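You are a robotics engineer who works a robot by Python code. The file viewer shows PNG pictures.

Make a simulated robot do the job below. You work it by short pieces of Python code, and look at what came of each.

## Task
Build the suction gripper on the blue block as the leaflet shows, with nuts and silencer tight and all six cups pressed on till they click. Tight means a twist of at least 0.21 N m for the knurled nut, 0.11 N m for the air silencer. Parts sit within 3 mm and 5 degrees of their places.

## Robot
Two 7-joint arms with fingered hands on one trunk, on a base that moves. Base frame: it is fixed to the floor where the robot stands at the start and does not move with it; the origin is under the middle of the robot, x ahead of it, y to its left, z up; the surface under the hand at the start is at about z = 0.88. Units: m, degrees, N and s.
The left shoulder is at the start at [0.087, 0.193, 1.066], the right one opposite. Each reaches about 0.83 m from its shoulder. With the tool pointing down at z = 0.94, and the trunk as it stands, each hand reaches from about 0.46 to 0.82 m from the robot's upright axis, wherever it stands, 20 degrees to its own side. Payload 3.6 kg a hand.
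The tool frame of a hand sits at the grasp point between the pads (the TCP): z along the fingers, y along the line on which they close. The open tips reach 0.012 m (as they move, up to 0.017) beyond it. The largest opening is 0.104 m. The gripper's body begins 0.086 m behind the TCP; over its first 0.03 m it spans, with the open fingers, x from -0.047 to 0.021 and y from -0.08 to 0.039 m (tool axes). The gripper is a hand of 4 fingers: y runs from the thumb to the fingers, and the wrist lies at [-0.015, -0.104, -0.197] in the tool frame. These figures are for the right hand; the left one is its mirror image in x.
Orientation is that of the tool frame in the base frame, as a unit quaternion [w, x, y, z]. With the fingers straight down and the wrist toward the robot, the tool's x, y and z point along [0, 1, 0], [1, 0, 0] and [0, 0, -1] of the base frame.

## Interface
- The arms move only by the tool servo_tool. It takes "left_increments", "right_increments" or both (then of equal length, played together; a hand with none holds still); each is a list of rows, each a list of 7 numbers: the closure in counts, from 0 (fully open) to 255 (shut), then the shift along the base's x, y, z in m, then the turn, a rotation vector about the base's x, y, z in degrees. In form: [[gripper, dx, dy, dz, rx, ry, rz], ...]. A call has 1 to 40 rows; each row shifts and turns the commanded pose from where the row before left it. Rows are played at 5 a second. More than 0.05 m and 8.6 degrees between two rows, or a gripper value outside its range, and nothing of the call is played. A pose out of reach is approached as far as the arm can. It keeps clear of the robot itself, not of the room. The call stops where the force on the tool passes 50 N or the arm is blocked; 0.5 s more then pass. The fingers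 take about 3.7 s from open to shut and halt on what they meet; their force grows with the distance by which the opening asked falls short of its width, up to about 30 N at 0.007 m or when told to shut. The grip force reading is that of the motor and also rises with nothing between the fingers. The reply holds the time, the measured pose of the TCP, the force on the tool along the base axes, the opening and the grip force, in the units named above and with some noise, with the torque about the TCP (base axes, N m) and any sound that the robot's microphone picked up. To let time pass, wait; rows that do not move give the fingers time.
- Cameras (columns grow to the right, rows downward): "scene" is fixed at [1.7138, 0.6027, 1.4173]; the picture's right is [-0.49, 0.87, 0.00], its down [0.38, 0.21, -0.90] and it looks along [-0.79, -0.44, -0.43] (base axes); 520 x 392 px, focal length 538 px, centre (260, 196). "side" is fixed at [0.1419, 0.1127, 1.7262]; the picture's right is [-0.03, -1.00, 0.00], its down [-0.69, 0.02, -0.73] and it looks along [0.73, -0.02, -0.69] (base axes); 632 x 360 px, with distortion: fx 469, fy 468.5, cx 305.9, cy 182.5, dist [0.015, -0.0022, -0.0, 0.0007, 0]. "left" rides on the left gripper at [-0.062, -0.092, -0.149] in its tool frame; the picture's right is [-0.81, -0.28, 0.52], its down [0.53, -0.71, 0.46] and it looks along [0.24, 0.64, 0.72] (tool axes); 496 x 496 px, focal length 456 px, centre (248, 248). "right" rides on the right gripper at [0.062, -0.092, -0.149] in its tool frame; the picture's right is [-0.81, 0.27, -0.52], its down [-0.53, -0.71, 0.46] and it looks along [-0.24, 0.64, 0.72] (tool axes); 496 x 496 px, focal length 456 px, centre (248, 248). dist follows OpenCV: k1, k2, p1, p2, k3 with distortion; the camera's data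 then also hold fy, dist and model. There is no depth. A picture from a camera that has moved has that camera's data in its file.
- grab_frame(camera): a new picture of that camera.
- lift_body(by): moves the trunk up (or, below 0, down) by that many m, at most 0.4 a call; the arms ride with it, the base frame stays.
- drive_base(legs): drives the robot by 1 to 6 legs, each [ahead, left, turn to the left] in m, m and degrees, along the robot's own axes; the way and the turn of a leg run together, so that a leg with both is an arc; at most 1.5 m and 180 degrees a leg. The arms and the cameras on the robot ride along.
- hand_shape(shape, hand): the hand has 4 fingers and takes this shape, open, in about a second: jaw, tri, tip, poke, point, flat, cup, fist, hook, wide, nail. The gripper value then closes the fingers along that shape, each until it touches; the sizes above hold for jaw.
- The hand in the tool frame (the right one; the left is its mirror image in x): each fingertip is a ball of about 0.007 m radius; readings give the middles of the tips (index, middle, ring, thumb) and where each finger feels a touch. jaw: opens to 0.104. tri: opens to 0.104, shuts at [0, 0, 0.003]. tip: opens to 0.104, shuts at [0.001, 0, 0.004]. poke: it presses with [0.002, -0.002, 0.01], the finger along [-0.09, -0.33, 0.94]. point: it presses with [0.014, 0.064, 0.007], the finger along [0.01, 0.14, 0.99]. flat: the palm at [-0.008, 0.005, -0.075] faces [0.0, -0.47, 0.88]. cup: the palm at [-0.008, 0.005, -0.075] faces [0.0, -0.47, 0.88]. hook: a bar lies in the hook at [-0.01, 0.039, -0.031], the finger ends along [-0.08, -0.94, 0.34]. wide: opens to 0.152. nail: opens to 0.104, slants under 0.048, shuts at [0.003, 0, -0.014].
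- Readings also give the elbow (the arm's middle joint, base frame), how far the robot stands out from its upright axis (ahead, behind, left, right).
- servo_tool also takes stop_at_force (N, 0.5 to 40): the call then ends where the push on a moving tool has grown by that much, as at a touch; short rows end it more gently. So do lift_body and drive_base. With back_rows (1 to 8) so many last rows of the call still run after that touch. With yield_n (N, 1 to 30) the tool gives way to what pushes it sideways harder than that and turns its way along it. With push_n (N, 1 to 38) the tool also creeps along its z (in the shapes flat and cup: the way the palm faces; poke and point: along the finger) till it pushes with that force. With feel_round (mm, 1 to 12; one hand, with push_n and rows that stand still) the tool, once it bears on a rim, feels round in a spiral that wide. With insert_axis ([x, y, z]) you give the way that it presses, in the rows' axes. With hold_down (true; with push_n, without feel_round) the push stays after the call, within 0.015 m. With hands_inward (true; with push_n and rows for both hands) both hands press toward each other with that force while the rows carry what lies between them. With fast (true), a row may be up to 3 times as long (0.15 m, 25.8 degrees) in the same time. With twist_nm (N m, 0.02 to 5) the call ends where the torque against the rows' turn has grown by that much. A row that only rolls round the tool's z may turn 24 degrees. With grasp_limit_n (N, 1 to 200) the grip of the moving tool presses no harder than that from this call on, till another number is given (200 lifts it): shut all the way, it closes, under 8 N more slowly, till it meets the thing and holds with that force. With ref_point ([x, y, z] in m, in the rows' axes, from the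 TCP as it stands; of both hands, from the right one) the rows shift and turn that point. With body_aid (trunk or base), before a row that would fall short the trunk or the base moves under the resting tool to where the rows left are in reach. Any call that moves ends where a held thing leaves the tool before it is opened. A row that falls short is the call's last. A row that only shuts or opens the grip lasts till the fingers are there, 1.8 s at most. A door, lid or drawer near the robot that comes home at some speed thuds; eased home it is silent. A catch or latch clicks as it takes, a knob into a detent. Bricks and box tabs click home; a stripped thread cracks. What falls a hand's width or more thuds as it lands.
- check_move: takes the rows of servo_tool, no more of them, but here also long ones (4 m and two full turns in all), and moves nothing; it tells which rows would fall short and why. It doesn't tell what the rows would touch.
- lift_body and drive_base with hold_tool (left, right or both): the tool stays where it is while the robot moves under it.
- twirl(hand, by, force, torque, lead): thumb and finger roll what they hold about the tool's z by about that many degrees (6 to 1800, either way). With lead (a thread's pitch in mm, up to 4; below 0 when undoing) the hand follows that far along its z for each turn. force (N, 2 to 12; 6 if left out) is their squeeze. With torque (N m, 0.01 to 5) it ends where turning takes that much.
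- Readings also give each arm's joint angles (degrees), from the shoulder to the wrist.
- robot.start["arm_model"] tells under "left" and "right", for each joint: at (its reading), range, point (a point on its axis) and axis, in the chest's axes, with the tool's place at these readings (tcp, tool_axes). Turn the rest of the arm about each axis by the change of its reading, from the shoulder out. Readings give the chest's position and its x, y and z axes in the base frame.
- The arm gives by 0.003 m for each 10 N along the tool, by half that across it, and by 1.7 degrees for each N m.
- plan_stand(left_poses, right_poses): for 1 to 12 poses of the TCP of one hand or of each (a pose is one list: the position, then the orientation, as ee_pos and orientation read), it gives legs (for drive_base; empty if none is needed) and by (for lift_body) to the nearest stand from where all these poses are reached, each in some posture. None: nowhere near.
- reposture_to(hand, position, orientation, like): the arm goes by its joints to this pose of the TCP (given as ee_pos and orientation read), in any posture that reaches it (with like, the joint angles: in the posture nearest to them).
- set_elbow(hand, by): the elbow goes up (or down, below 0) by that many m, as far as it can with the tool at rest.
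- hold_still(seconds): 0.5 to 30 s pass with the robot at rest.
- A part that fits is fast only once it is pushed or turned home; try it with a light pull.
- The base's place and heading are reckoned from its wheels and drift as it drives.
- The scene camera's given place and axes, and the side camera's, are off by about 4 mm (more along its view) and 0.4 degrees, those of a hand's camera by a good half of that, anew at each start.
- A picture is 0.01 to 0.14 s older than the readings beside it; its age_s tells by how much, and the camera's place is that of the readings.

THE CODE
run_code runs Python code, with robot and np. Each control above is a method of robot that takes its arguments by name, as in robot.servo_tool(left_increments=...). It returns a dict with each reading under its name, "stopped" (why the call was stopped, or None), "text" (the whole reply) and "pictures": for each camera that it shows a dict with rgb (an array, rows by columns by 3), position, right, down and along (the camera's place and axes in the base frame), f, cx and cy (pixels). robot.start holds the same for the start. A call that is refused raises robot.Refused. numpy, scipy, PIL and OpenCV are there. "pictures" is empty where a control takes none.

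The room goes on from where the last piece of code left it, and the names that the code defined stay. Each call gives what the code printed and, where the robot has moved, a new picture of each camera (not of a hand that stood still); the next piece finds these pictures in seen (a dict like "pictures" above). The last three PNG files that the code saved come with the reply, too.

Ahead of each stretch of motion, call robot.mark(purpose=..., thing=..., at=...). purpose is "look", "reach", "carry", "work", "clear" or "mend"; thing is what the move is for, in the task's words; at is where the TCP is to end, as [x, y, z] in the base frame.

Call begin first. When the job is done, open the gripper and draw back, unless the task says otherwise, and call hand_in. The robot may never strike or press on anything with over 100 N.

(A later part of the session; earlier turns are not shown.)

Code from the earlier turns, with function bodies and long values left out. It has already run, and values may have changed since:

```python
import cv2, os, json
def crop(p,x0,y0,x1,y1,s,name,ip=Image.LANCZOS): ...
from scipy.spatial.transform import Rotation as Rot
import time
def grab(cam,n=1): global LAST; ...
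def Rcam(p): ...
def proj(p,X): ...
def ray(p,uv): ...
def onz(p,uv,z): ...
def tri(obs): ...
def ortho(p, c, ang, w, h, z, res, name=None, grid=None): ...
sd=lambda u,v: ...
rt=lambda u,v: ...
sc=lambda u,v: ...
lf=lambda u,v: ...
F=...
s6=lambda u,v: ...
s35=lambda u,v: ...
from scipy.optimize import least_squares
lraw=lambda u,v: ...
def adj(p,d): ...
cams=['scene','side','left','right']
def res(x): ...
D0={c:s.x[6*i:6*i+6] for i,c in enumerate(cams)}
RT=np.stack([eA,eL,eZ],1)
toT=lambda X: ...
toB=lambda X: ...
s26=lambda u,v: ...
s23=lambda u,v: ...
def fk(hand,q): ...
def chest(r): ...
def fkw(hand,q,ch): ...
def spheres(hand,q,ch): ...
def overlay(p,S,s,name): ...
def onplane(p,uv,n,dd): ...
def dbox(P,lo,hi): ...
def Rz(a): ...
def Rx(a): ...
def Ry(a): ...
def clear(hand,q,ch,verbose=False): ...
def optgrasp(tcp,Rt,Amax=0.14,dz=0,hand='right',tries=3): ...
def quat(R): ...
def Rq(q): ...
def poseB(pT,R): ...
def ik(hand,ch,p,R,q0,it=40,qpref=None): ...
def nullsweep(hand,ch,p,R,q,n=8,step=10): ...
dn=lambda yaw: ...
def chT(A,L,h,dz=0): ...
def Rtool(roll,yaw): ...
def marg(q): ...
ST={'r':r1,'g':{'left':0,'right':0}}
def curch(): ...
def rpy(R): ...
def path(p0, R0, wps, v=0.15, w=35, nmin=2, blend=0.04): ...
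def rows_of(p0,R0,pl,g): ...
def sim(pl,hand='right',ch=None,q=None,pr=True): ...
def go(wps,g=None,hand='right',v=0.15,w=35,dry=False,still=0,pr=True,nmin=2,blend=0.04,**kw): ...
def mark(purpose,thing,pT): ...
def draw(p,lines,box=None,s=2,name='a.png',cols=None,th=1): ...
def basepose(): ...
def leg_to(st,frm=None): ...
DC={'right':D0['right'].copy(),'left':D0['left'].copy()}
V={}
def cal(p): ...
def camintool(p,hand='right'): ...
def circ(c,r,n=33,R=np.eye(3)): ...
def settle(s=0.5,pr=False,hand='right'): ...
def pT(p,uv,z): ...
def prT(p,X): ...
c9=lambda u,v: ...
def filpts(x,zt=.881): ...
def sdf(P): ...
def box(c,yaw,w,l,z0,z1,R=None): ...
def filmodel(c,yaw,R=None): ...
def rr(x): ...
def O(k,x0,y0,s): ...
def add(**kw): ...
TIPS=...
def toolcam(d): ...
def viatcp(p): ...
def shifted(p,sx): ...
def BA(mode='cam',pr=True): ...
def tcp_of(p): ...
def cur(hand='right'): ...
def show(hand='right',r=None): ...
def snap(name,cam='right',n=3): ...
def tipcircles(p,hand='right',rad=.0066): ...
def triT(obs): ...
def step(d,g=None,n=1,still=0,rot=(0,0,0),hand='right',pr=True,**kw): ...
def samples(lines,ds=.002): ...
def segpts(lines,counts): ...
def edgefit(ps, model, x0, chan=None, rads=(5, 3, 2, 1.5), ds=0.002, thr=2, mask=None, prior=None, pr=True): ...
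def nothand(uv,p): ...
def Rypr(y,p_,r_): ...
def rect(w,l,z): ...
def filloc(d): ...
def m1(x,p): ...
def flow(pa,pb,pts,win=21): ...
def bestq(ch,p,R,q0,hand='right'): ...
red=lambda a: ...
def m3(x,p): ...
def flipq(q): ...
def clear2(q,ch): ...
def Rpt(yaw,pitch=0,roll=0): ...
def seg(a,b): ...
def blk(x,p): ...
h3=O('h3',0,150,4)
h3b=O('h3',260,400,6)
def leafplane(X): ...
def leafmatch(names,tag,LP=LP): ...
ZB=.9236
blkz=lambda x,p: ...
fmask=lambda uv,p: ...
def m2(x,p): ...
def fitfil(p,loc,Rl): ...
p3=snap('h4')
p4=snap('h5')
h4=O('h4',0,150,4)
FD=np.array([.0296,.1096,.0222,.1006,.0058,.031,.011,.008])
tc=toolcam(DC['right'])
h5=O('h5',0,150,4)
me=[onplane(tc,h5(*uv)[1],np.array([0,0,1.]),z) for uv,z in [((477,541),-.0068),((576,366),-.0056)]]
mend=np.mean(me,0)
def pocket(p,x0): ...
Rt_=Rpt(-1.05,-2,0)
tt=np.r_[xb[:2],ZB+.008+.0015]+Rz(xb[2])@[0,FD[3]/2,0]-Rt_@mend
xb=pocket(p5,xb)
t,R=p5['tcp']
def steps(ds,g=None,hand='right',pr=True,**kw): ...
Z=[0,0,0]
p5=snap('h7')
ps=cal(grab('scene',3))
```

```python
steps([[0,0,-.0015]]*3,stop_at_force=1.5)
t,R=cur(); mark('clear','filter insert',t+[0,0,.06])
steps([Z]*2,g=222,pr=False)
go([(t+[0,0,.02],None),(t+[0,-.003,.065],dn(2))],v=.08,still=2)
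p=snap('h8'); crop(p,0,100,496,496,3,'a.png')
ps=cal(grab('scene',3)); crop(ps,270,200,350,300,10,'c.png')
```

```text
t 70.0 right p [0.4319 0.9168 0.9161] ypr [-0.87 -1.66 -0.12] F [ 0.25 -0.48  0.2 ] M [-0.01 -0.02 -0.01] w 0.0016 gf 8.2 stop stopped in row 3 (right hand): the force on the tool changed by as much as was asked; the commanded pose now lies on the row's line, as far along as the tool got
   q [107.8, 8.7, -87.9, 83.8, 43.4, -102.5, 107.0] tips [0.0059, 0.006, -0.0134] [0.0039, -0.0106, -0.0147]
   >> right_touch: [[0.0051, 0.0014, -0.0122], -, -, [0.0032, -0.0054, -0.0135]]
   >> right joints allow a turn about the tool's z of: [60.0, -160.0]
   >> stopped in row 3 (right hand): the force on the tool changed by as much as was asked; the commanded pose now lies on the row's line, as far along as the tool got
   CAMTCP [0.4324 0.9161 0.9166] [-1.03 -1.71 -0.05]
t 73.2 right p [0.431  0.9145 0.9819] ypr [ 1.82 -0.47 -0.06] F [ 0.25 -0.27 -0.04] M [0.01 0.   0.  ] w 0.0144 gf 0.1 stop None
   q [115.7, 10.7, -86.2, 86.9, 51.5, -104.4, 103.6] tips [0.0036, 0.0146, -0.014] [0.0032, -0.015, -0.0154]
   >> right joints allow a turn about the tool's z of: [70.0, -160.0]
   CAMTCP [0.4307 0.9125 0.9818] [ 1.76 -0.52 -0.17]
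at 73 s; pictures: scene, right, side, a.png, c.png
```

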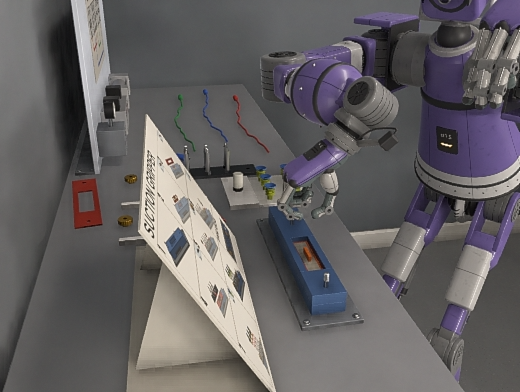

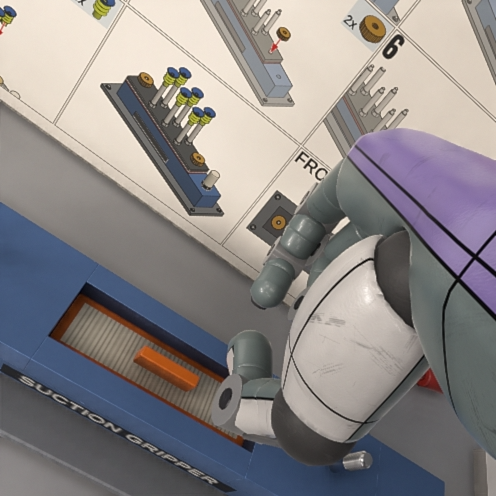

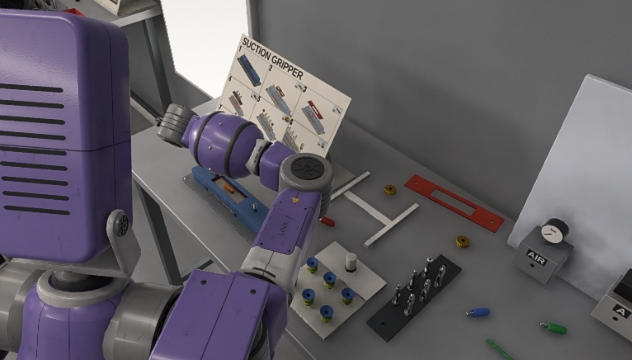

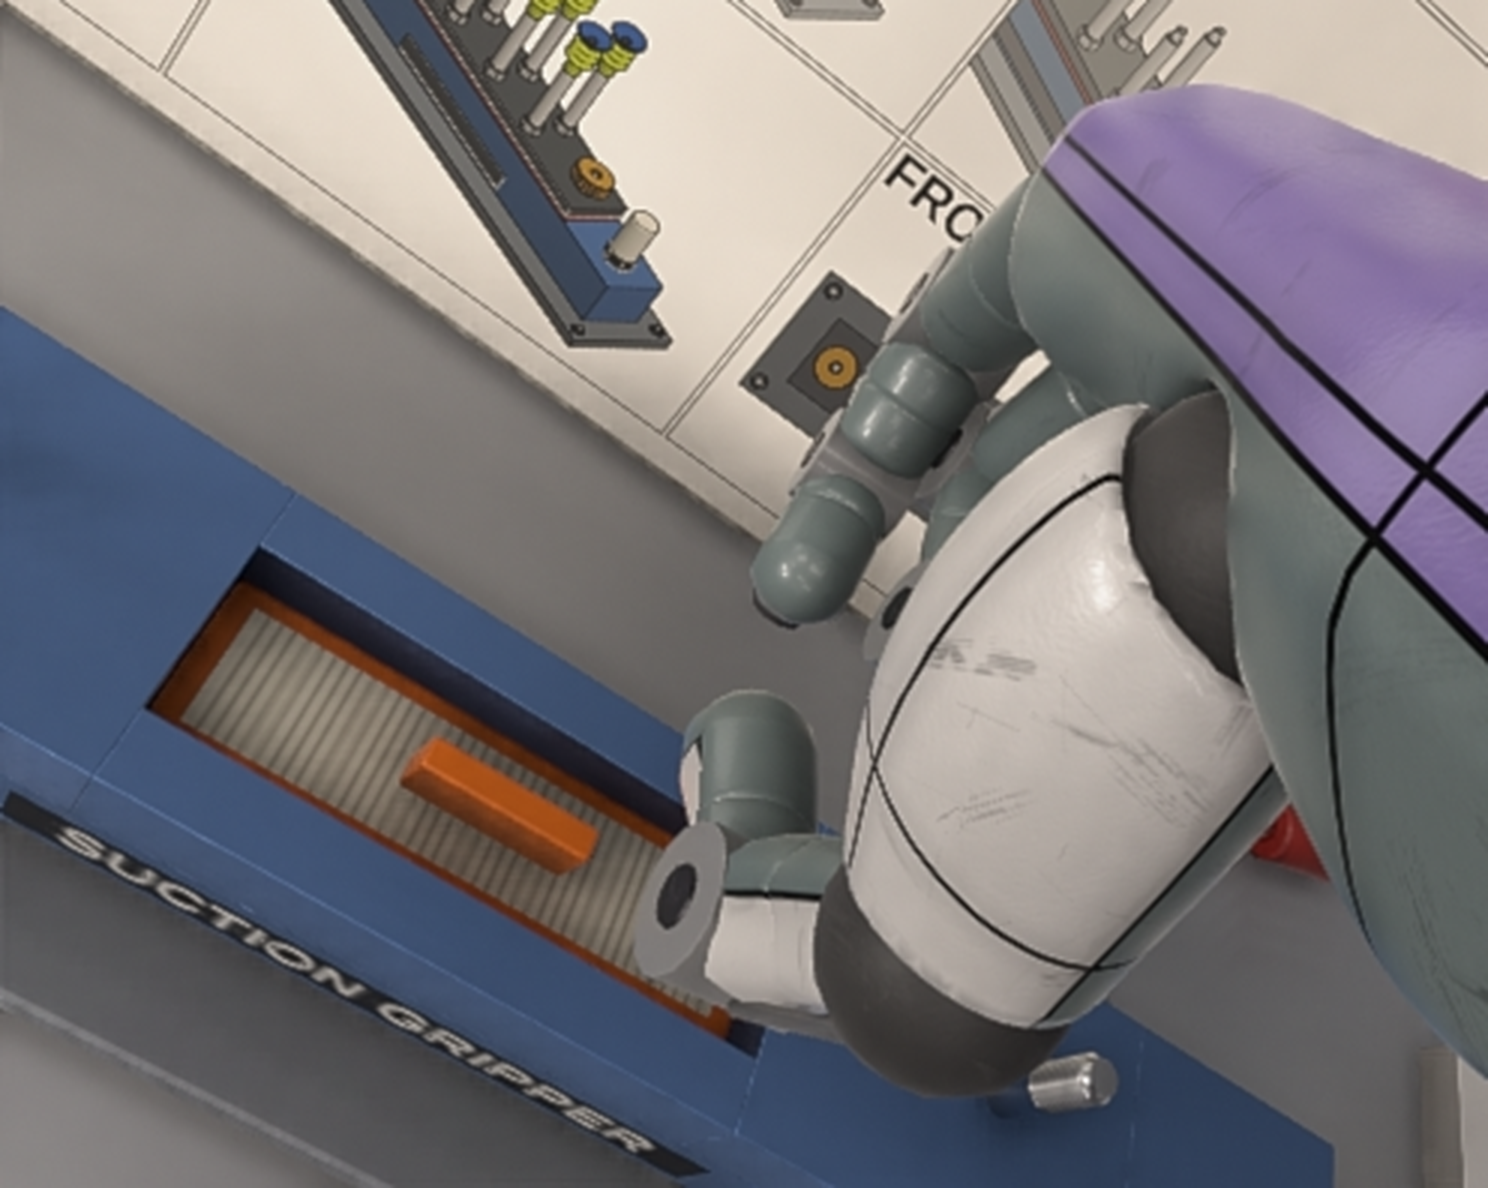

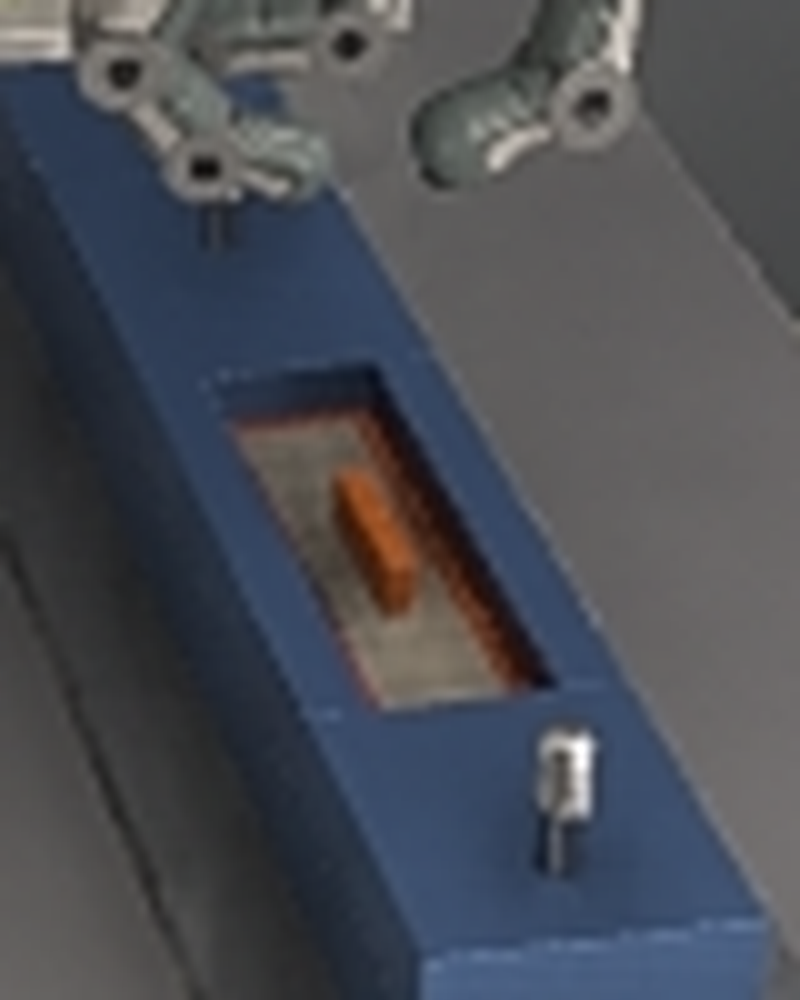

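```python
PATCH={}
def gray(p):
    if 'gray' not in p or p['gray'].shape!=p['rgb'].shape[:2]: p['gray']=cv2.cvtColor(p['rgb'].astype(np.float32),cv2.COLOR_RGB2GRAY)
    return p['gray']
def rectify(p,X,u,v,n,res_):
    g=np.arange(-n,n+1)*res_; G=X+g[None,:,None]*u+g[:,None,None]*v; uv=(prT(p,G.reshape(-1,3))-.5).astype(np.float32).reshape(2*n+1,2*n+1,2)
    return cv2.remap(gray(p),uv[...,0],uv[...,1],cv2.INTER_CUBIC,borderMode=cv2.BORDER_REPLICATE),uv
def mkpatches(name,c,nrm,tag,okfun,maxn=40,dist=22,half=14,res_=.0005,p=None):
    p=p or cal(V[name]); u=np.cross([0,0,1],nrm) if abs(nrm[2])<.9 else np.array([1.,0,0]); u/=np.linalg.norm(u); v=np.cross(nrm,u)
    m=np.zeros((496,496),np.uint8); m[14:-14,14:-14]=1; cv2.fillPoly(m,[np.int32([[335,110],[496,130],[496,496],[250,496],[190,400],[225,270]])],0); k=0
    for uv in cv2.goodFeaturesToTrack(gray(p),300,.02,dist,mask=m,blockSize=9).reshape(-1,2):
        X=toT(onplane(p,uv+.5,toB(nrm),nrm@c))
        if not okfun(X) or any(np.linalg.norm(X-q['X'])<.011 for q in PATCH.values()): continue
        PATCH[f'{tag}{k}']=dict(X=X,u=u,v=v,T=rectify(p,X,u,v,half,res_)[0],half=half,res=res_); k+=1
        if k>=maxn: break
    print(tag,k)
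def matchall(p,sr=10,minc=.88):
    out={}
    for k,q in PATCH.items():
        if (toB(q['X'])-p['position'])@p['along']<.05: continue
        uv=prT(p,q['X'])[0]
        if uv.min()<10 or uv.max()>486: continue
        Sx,_=rectify(p,q['X'],q['u'],q['v'],q['half']+sr,q['res']); cc=cv2.matchTemplate(Sx,q['T'],cv2.TM_CCOEFF_NORMED); j,i=np.unravel_index(cc.argmax(),cc.shape)
        if cc.max()<minc or min(i,j)==0 or max(i,j)==2*sr: continue
        sub=lambda l,m_,r_:.5*(l-r_)/(l-2*m_+r_); d=np.array([i-sr+sub(*cc[j,i-1:i+2]),j-sr+sub(*cc[j-1:j+2,i])])*q['res']
        out[k]=prT(p,q['X']+d[0]*q['u']+d[1]*q['v'])[0]
    return out
Xs={k:triT(F[k])[0] for k in F if k[0]=='l' and k[1].isdigit()}; LP=leafplane(Xs); print(LP)
LP=(LP[0],np.array([.8755,-.03,-.482]))
onleaf=lambda X:X[2]>.893 and X[1]>.79
mkpatches('h8',*LP,'Pa',onleaf,maxn=34); mkpatches('h2',*LP,'Pb',lambda X:onleaf(X) and X[1]<.9,maxn=14)
mkpatches('h7',np.array([.4012,.92,.9]),np.array([1.,0,0]),'Pc',lambda X:.893<X[2]<.908 and .86<X[1]<.985,half=10,dist=25)
h6=O('h6',0,150,4); h7=O('h7',0,150,4); h8=O('h8',0,100,3)
add(pk1=[h5(351,613),h6(340,601),h7(374,551),h8(146,708)],pk2=[h5(498,349),h6(499,346),h7(535,291),h8(259,546)],pk4=[h3b(203,403),h8(738,1129)],s2t=h8(1102,1080),
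 se1=[h3(180,753),h5(284,729),h6(266,711),h7(301,668),h8(93,777)],se2=[h3(463,323),h5(540,267),h6(546,265),h7(582,216),h8(296,494)])
for k in list(F):
    if k.startswith('ma_') or k.startswith('mb_'): F.pop(k)
for n in ['h1','h2','h3','h5','h6','h7','h8']:
    M=matchall(cal(V[n])); print(n,len(M))
    for k,uv in M.items(): F.setdefault(k,[]).append((V[n],uv))
from scipy.sparse import lil_matrix
def delta(p,d):
    # shift (table axes) and small turn about the TCP
    q=dict(p); t,R=p['tcp']; Rd=Rot.from_rotvec(toB(d[3:6])).as_matrix(); c=toB(t)
    q['position']=c+Rd@(p['position']-c)+toB(d[:3])
    for k in ('right','down','along'): q[k]=Rd@p[k]
    q['tcp']=(t+d[:3],RT.T@Rd@RT@R); return q
SIG=np.array([.0008]*3+[.001]*3)
def BA2():
    keys=[k for k in F if len(F[k])>1]; views={p['name']:p for k in keys for p,uv in F[k]}; ns=max(p['stand'] for p in views.values()); rv=[n for n in views if views[n]['cam']=='right']
    idx={n:[(j,uv) for j,k in enumerate(keys) for p,uv in F[k] if p['name']==n] for n in views}; n1=24+3*ns; n2=n1+6*len(rv); n0=n2+3
    lk=[j for j,k in enumerate(keys) if k[:2] in('Pa','Pb','Pd') or (k[0]=='l' and k[1].isdigit())]
    def cv(x,n):
        p=views[n]; i=cams.index(p['cam']); p=adj(p,x[6*i:6*i+6])
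        if n in rv: j=n1+6*rv.index(n); p=delta(p,x[j:j+6])
        st=p['stand'] if p['cam'] in('left','right') else 0
        if st==2: return p
        st={0:1,1:2}.get(st,st); return shifted(p,x[21+3*st:24+3*st])
    def res(x,det=False):
        X=x[n0:].reshape(-1,3); out={}
        for n in views: out[n]=((proj(cv(x,n),X[[j for j,_ in idx[n]]])-np.array([uv for _,uv in idx[n]]))/np.array([.15 if keys[j][0]=='P' else .4 for j,_ in idx[n]])[:,None]).ravel()
        Y=toT(X[lk]); out['plane']=(Y[:,0]-x[n2]-x[n2+1]*(Y[:,1]-.9)-x[n2+2]*(Y[:,2]-.92))/.0001
        out['tips']=((proj(toolcam(x[18:24]),np.array([t for t,_ in TIPS]))-np.array([u for _,u in TIPS]))/2).ravel()
        out['prior']=np.concatenate([np.r_[x[6*i:6*i+3]/(np.array([.0025,.0025,.004])*s),x[6*i+3:6*i+6]/(np.radians(.3)*s)] for i,s in enumerate([1,1,.6,.6])]+[x[24:n1]/.03,(x[n1:n2].reshape(-1,6)/SIG).ravel()])
        return out if det else np.concatenate(list(out.values()))
    x0=np.concatenate([np.zeros(n2),[.56,.03,.55]]+[toB(PATCH[k]['X']) if k in PATCH else tri(F[k])[0] for k in keys])
    o=res(x0,True); Sp=lil_matrix((sum(len(v) for v in o.values()),len(x0))); i=0
    for n in views:
        for j,_ in idx[n]:
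            Sp[i:i+2,n0+3*j:n0+3*j+3]=1; Sp[i:i+2,:n1]=1
            if n in rv: Sp[i:i+2,n1+6*rv.index(n):n1+6*rv.index(n)+6]=1
            i+=2
    for j in lk: Sp[i,n0+3*j:n0+3*j+3]=1; Sp[i,n2:n0]=1; i+=1
    Sp[i:i+len(o['tips']),18:24]=1; i+=len(o['tips'])
    for j in range(n2): Sp[i+j,j]=1
    from scipy.optimize._numdiff import approx_derivative,group_columns
    Sp=Sp.tocsr(); gr=group_columns(Sp)
    s=least_squares(res,x0,jac=lambda x:approx_derivative(res,x,method='2-point',sparsity=(Sp,gr)).toarray(),loss='soft_l1',f_scale=1.5,x_scale=.001,max_nfev=40)
    print('cost',s.cost,{n:round(float(np.sqrt((v**2).mean())),2) for n,v in res(s.x,True).items()})
    for i,c in enumerate(cams): print('  ',c,(s.x[6*i:6*i+3]*1000).round(2),np.degrees(s.x[6*i+3:6*i+6]).round(3))
    print('  ',s.x[24:n1],'tips',(res(s.x,True)['tips']*2).round(1),s.x[n2:n0])
    for j,n in enumerate(rv): print(n,(s.x[n1+6*j:n1+6*j+6]*1000).round(1),'cam-reading',((V[n]['tcp'][0]-toT(V[n]['r']['right_ee_pos']))*1000).round(1))
    return s.x[:n1],{k:toT(v) for k,v in zip(keys,s.x[n0:].reshape(-1,3))}
t0=time.time(); xc,Xc=BA2(); print(time.time()-t0)
for k in ['silhole','s2t','stud1top','stud2top','blkc1','blkc2','pk1','pk2','pk3','pk4','se1','se2','gh1','gh2','ma','mc','nutA','nutB','ph1','ph2','cupa','sil']: print(k,Xc[k])
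```

```text
(array([0.5555, 0.8607, 0.9171]), array([ 0.8611, -0.0611, -0.5047]))
Pa 28
Pb 14
Pc 1
h1 3
h2 24
h3 23
h5 23
h6 20
h7 17
h8 29
cost 118.70934690381239 {'side': 0.73, 's0': 0.59, 'scene': 0.78, 's2': 0.42, 'f1': 1.0, 'left': 0.56, 'h2': 0.67, 'h1': 0.45, 'h3': 0.45, 'h5': 0.29, 'h6': 0.69, 'h7': 0.57, 'h8': 0.56, 'f2': 0.44, 'plane': 0.14, 'tips': 0.42, 'prior': 0.71}
   scene [-3.26 -1.81 -1.24] [-0.021 -0.196 -0.403]
   side [ 1.42  1.57 -2.04] [ 0.029  0.08  -0.07 ]
   left [0.98 0.75 1.74] [-0.133  0.251  0.475]
   right [-0.43  0.13 -0.54] [-0.012 -0.108 -0.065]
   [ 0.0055  0.0048 -0.0015  0.0008  0.0034 -0.0042] tips [ 0.3 -0.4  0.   1.7  0.9  0.5] [0.5581 0.0286 0.5818]
s0 [-0.   0.   1.1  1.  -0.6 -0.5] cam-reading [ 1.   0.4 -1.4]
s2 [-0.2  0.4  0.2 -0.5  0.1  1.1] cam-reading [ 0.5 -2.2 -0.3]
f1 [ 0.5 -0.2  0.2  0.5  0.  -1.5] cam-reading [ 0.8 -1.2 -1.5]
h2 [-0.7  0.7 -0.7 -0.7  0.6  1.5] cam-reading [ 1.6 -0.9 -2. ]
h1 [ 0.1 -0.4 -0.6 -0.1 -0.1 -0.2] cam-reading [ 2.  -1.4 -0.7]
h3 [-0.3 -1.5 -0.7 -0.5 -0.3  0.2] cam-reading [ 0.6 -0.7  0.3]
h5 [ 0.1 -0.6  0.2 -0.6 -0.3 -1. ] cam-reading [ 0.6 -0.   0.5]
h6 [-0.1  0.5  1.3  1.2 -0.3  0.2] cam-reading [ 1.1 -1.9 -2.4]
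h7 [ 0.6  0.6 -0.7  0.   0.2  0. ] cam-reading [ 0.2 -0.2  0.8]
h8 [ 0.3  0.2  0.8  0.5  0.3 -0.2] cam-reading [-0.2 -2.  -0.1]
f2 [-0.5  0.2 -0.4 -0.3 -0.   1.1] cam-reading [ 0.1 -2.6 -1.2]
2.5511462688446045
silhole [0.4285 0.7586 0.9246]
s2t [0.4287 0.8163 0.9506]
stud1top [0.4289 1.0256 0.95  ]
stud2top [0.4285 0.8162 0.9494]
blkc1 [0.4009 0.7318 0.9237]
blkc2 [0.456  0.7314 0.9243]
pk1 [0.4135 0.9767 0.9251]
pk2 [0.4451 0.9766 0.9252]
pk3 [0.4443 0.8657 0.9251]
pk4 [0.4023 0.8638 0.9232]
se1 [0.4017 0.9769 0.9249]
se2 [0.4564 0.9768 0.9254]
gh1 [0.825  0.6461 0.8825]
gh2 [0.8507 0.4378 0.882 ]
ma [0.773  0.9607 0.8894]
mc [0.8016 0.8632 0.8893]
nutA [0.7478 0.6702 0.8938]
nutB [0.7393 0.4483 0.8936]
ph1 [0.4454 0.4355 0.887 ]
ph2 [0.6555 0.4338 0.887 ]
cupa [0.4286 0.6214 0.9199]
sil [0.4936 0.5697 0.9325]
at 73 s; pictures: none, as the robot has not moved
```

```python
def usecal():
    DC['right']=xc[18:24].copy(); DC['left']=xc[12:18].copy(); D0['scene']=xc[:6].copy(); D0['side']=xc[6:12].copy()
    for k in list(PATCH):
        if k in Xc: PATCH[k]['X']=Xc[k]; PATCH[k]['ok']=True
usecal()
def fixedcam(c,n=4): return shifted(cal(grab(c,n)),xc[24:27])
def localize(p,extra=(),sig=SIG,pr=True,sr=10):
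    M={k:v for k,v in matchall(p,sr).items() if PATCH[k].get('ok')}
    X=np.array([PATCH[k]['X'] for k in M]+[e[0] for e in extra]).reshape(-1,3); U=np.array(list(M.values())+[e[1] for e in extra]).reshape(-1,2)
    s=least_squares(lambda d:np.r_[((prT(delta(p,d),X)-U)/.15).ravel(),d/sig],np.zeros(6),loss='soft_l1',f_scale=2,x_scale=.001)
    if pr: print('loc n',len(X),'d',(s.x*1000).round(1),'rms',round(float(np.sqrt((s.fun[:-6]**2).mean())*.15),2) if len(X) else None,'sd',(np.sqrt(np.diag(np.linalg.inv(s.jac.T@s.jac)))*1000).round(2)[:3])
    q=delta(p,s.x); q['d']=s.x; return q
gc=(Xc['gh1']+Xc['gh2'])/2; d=Xc['gh1']-Xc['gh2']; gy=np.degrees(np.arctan2(-d[0],d[1])); print(gc,gy)
Rg=dn(gy); tg=gc+Rz(gy)@[-.0216,0,0]-Rg@[.003,0,0]; tg[2]=.90
wp=[([.44,.80,1.0],dn(10)),([.52,.66,1.0],dn(10)),([.76,.555,.95],Rg),(tg,Rg)]
go(wp,dry=True)
```

```text
[0.8379 0.542  0.8822] 7.038118979778313
sim rows 23 worst (0.037, 'wall', 'palm', 22) err 0.0002 marg 10 q [106.  46. -80.  32.  73. -48.  19.]
every row is in reach
at 73 s; pictures: scene, side
```

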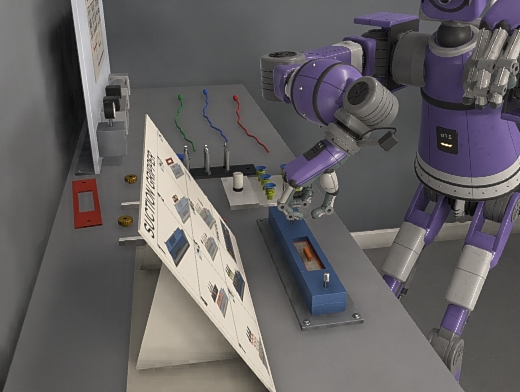

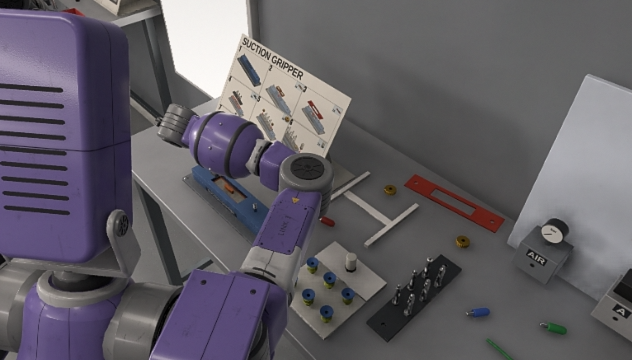

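```python
mark('reach','red gasket',np.r_[tg[:2],.874])
go(wp,g=200,v=.17,still=3)
p=snap('k1')
GD=dict(w=.0549,l=.2492,ww=.0316,wl=.111,hs=.10465,hr=.0045,t=.0025)
def gasloc(): return [rect(GD['w'],GD['l'],0),rect(GD['ww'],GD['wl'],0),circ([0,GD['hs'],0],GD['hr'],17),circ([0,-GD['hs'],0],GD['hr'],17)]
def gm(x,p): return [x[:3]+l@Rz(x[3]).T for l in gasloc()]
draw(p,gm(np.r_[gc,gy],p)+tipcircles(p),(0,80,496,496),3); crop(p,0,100,300,400,4.5,'b.png')
```

```text
t 78.1 right p [0.8159 0.5379 0.9008] ypr [ 7.31  0.25 -0.27] F [0.39 0.13 0.01] M [ 0.   -0.01  0.03] w 0.0222 gf 0.1 stop None
   q [106.3, 45.7, -79.9, 33.0, 72.3, -49.1, 19.5] tips [0.0035, 0.0181, -0.0138] [0.0012, -0.0187, -0.015]
   >> right joints allow a turn about the tool's z of: [30.0, -10.0]
   CAMTCP [0.8161 0.5364 0.9   ] [ 7.26  0.27 -0.34]
at 78 s; pictures: scene, right, side, a.png, b.png
```

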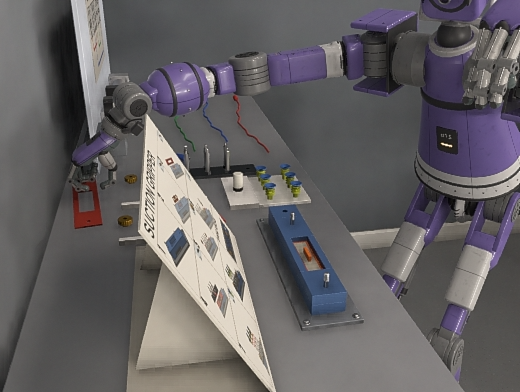

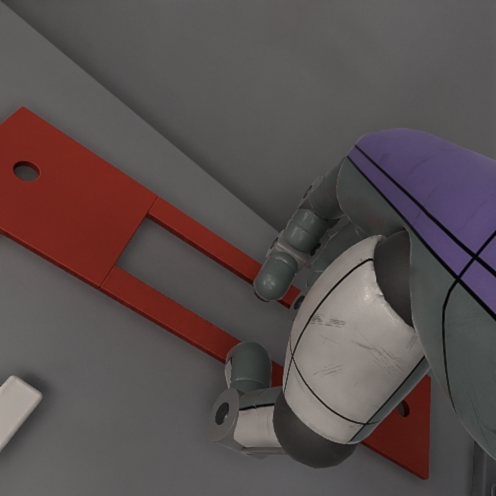

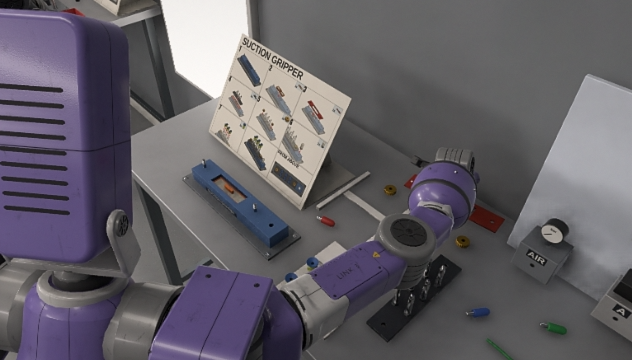

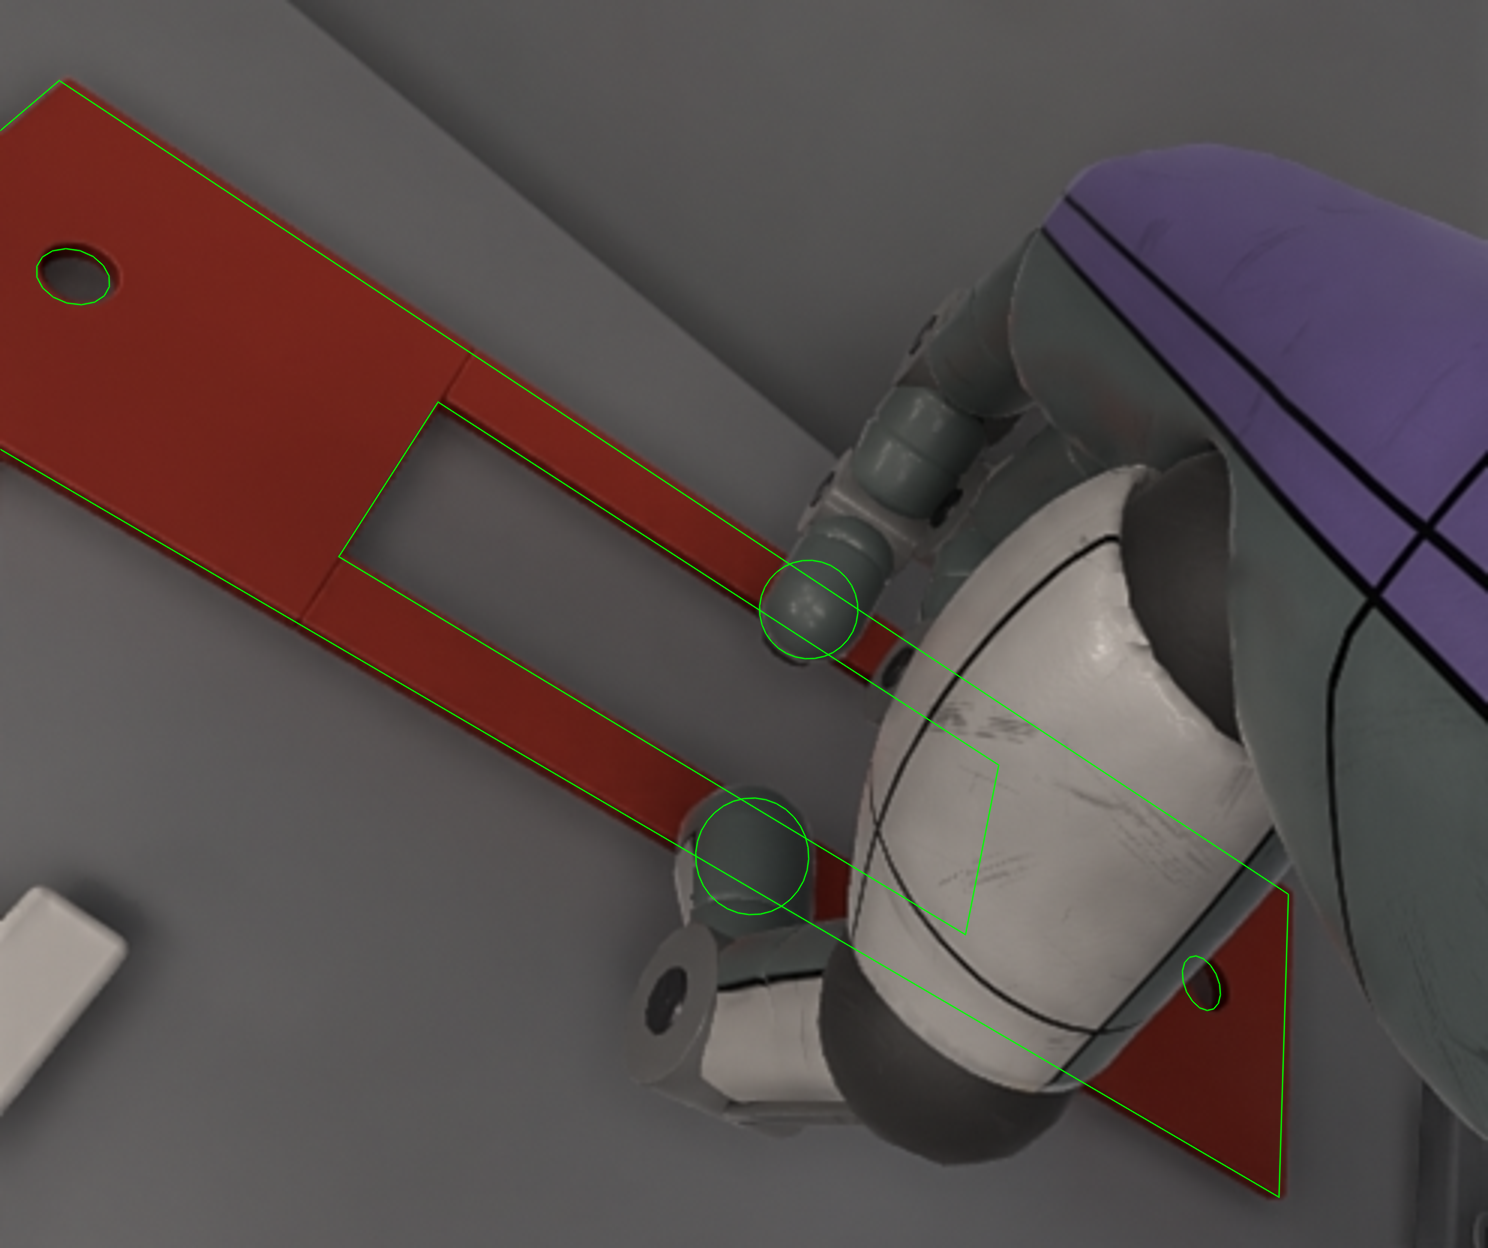

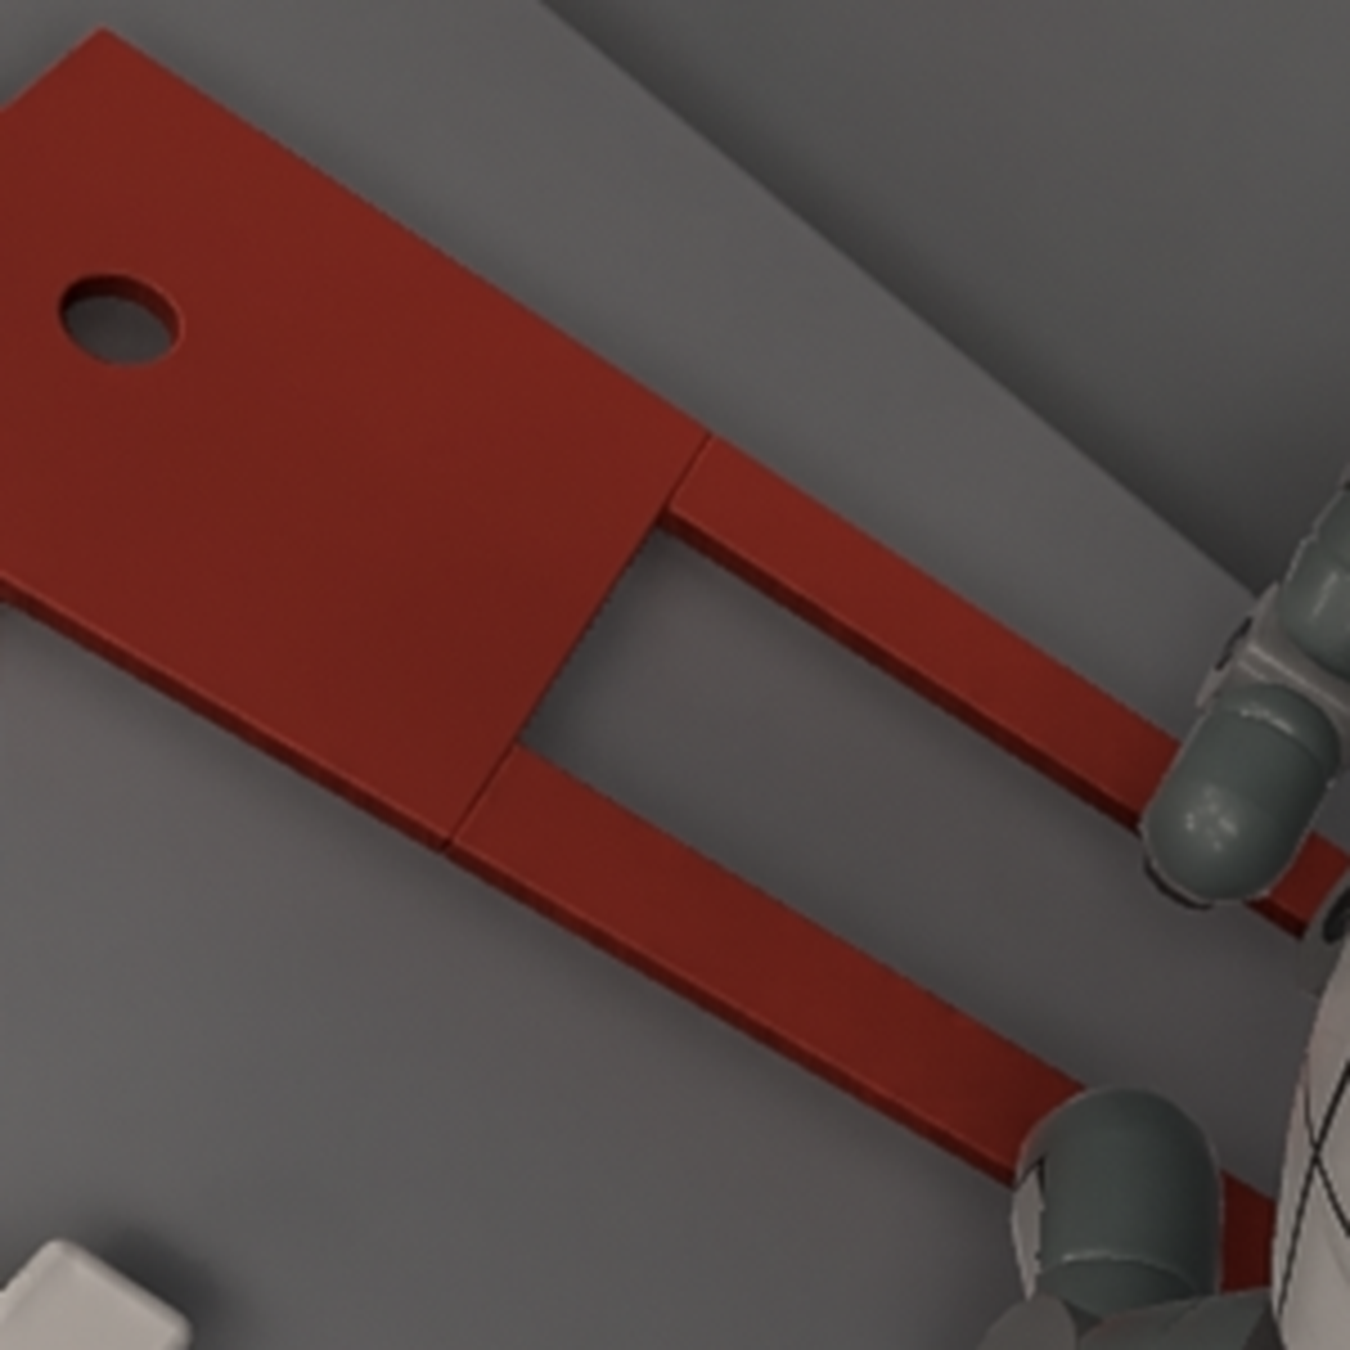

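```python
def arc(c,r,a0,a1,n=9):
    a=np.radians(np.linspace(a0,a1,n)); return np.array(c)+np.stack([r*np.cos(a),r*np.sin(a),0*a],1)
def gasloc(D):
    w,ww,wl,hs,hr,t=D; l=.2492
    return [seg([w/2,l/2-.001,0],[w/2,-l/2,0]),seg([-w/2,l/2,-t],[-w/2,-l/2+.001,-t]),seg([w/2-.001,l/2,0],[-w/2,l/2,0]),seg([w/2,-l/2,0],[-w/2+.001,-l/2,0]),
      seg([-ww/2,wl/2-.001,0],[-ww/2,0,0]),seg([ww/2,wl/2-.001,-t],[ww/2,0,-t]),seg([ww/2-.003,wl/2,-t/2],[-ww/2+.002,wl/2,-t/2]),arc([0,hs,0],hr,130,270),arc([0,hs,-t],hr,-45,85)]
def gm(x,p): return [x[:3]+l@Rz(x[3]).T for l in gasloc(x[4:])]
x=edgefit(p,gm,np.r_[gc+[.0005,-.0003,0],gy,.055,.0318,.111,.1047,.005,.003],chan=red,mask=nothand,rads=(3,2,1.5),ds=.0015); GDm=x[4:].copy(); gx=x[:4].copy()
draw(p,gm(x,p),(0,80,496,496),2.5,'b.png')
Rg=dn(gx[3]); tg=gx[:3]+Rz(gx[3])@[-.0217,0,0]-Rg@[.003,-.0005,0]; tg[2]=.8705; print(tg)
assert np.linalg.norm(tg[:2]-cur()[0][:2])<.004
go([(tg+[0,0,.015],Rg),(tg,Rg)],v=.025,stop_at_force=2)
settle(pr=True); p=snap('k2')
gm2=lambda x,p:gm(np.r_[x,GDm],p)
gx=edgefit(p,gm2,gx,chan=red,mask=nothand,rads=(4,3,2,1.5),ds=.0015); t,R=p['tcp']; print(R.T@(gx[:3]-t))
draw(p,gm2(gx,p)+tipcircles(p),(0,40,496,496),2.8)
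```

```text
fit [0.8384 0.5413 0.8827 7.0128 0.0556 0.032  0.1115 0.1049 0.0048 0.0028] n 320 med 0.11
[0.8178 0.5358 0.8705]
t 80.4 right p [0.8185 0.5376 0.8731] ypr [ 6.8  -0.03  0.36] F [ 0.1  -0.35  0.4 ] M [-0.02 -0.01  0.01] w 0.0226 gf 0.1 stop stopped in row 8 (right hand): the force on the tool changed by as much as was asked; the commanded pose now lies on the row's line, as far along as the tool got
   q [103.4, 42.5, -78.1, 26.5, 73.8, -45.5, 16.4] tips [0.0035, 0.0181, -0.0138] [0.0012, -0.0187, -0.015]
   >> right_touch: [[0.0005, 0.0357, -0.0142], -, -, -]
   >> right joints allow a turn about the tool's z of: [20.0, 0.0]
   >> stopped in row 8 (right hand): the force on the tool changed by as much as was asked; the commanded pose now lies on the row's line, as far along as the tool got
   CAMTCP [0.8183 0.5366 0.8731] [6.73 0.08 0.23]
t 80.9 right p [0.8185 0.5376 0.8733] ypr [ 6.8  -0.03  0.36] F [-0.7  -0.25  0.67] M [0.   0.   0.02] w 0.0224 gf 0.1 stop None
   q [103.4, 42.5, -78.1, 26.5, 73.8, -45.5, 16.4] tips [0.002, 0.0194, -0.0138] [0.0012, -0.0187, -0.015]
   >> right_touch: [[-0.0004, 0.036, -0.0158], -, -, -]
   CAMTCP [0.8184 0.5366 0.8733] [6.75 0.07 0.24]
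fit [0.8384 0.5416 0.8835 6.9644] n 285 med 0.11
[ 0.0027  0.0204 -0.0102]
at 81 s; pictures: scene, right, side, b.png, a.png
```

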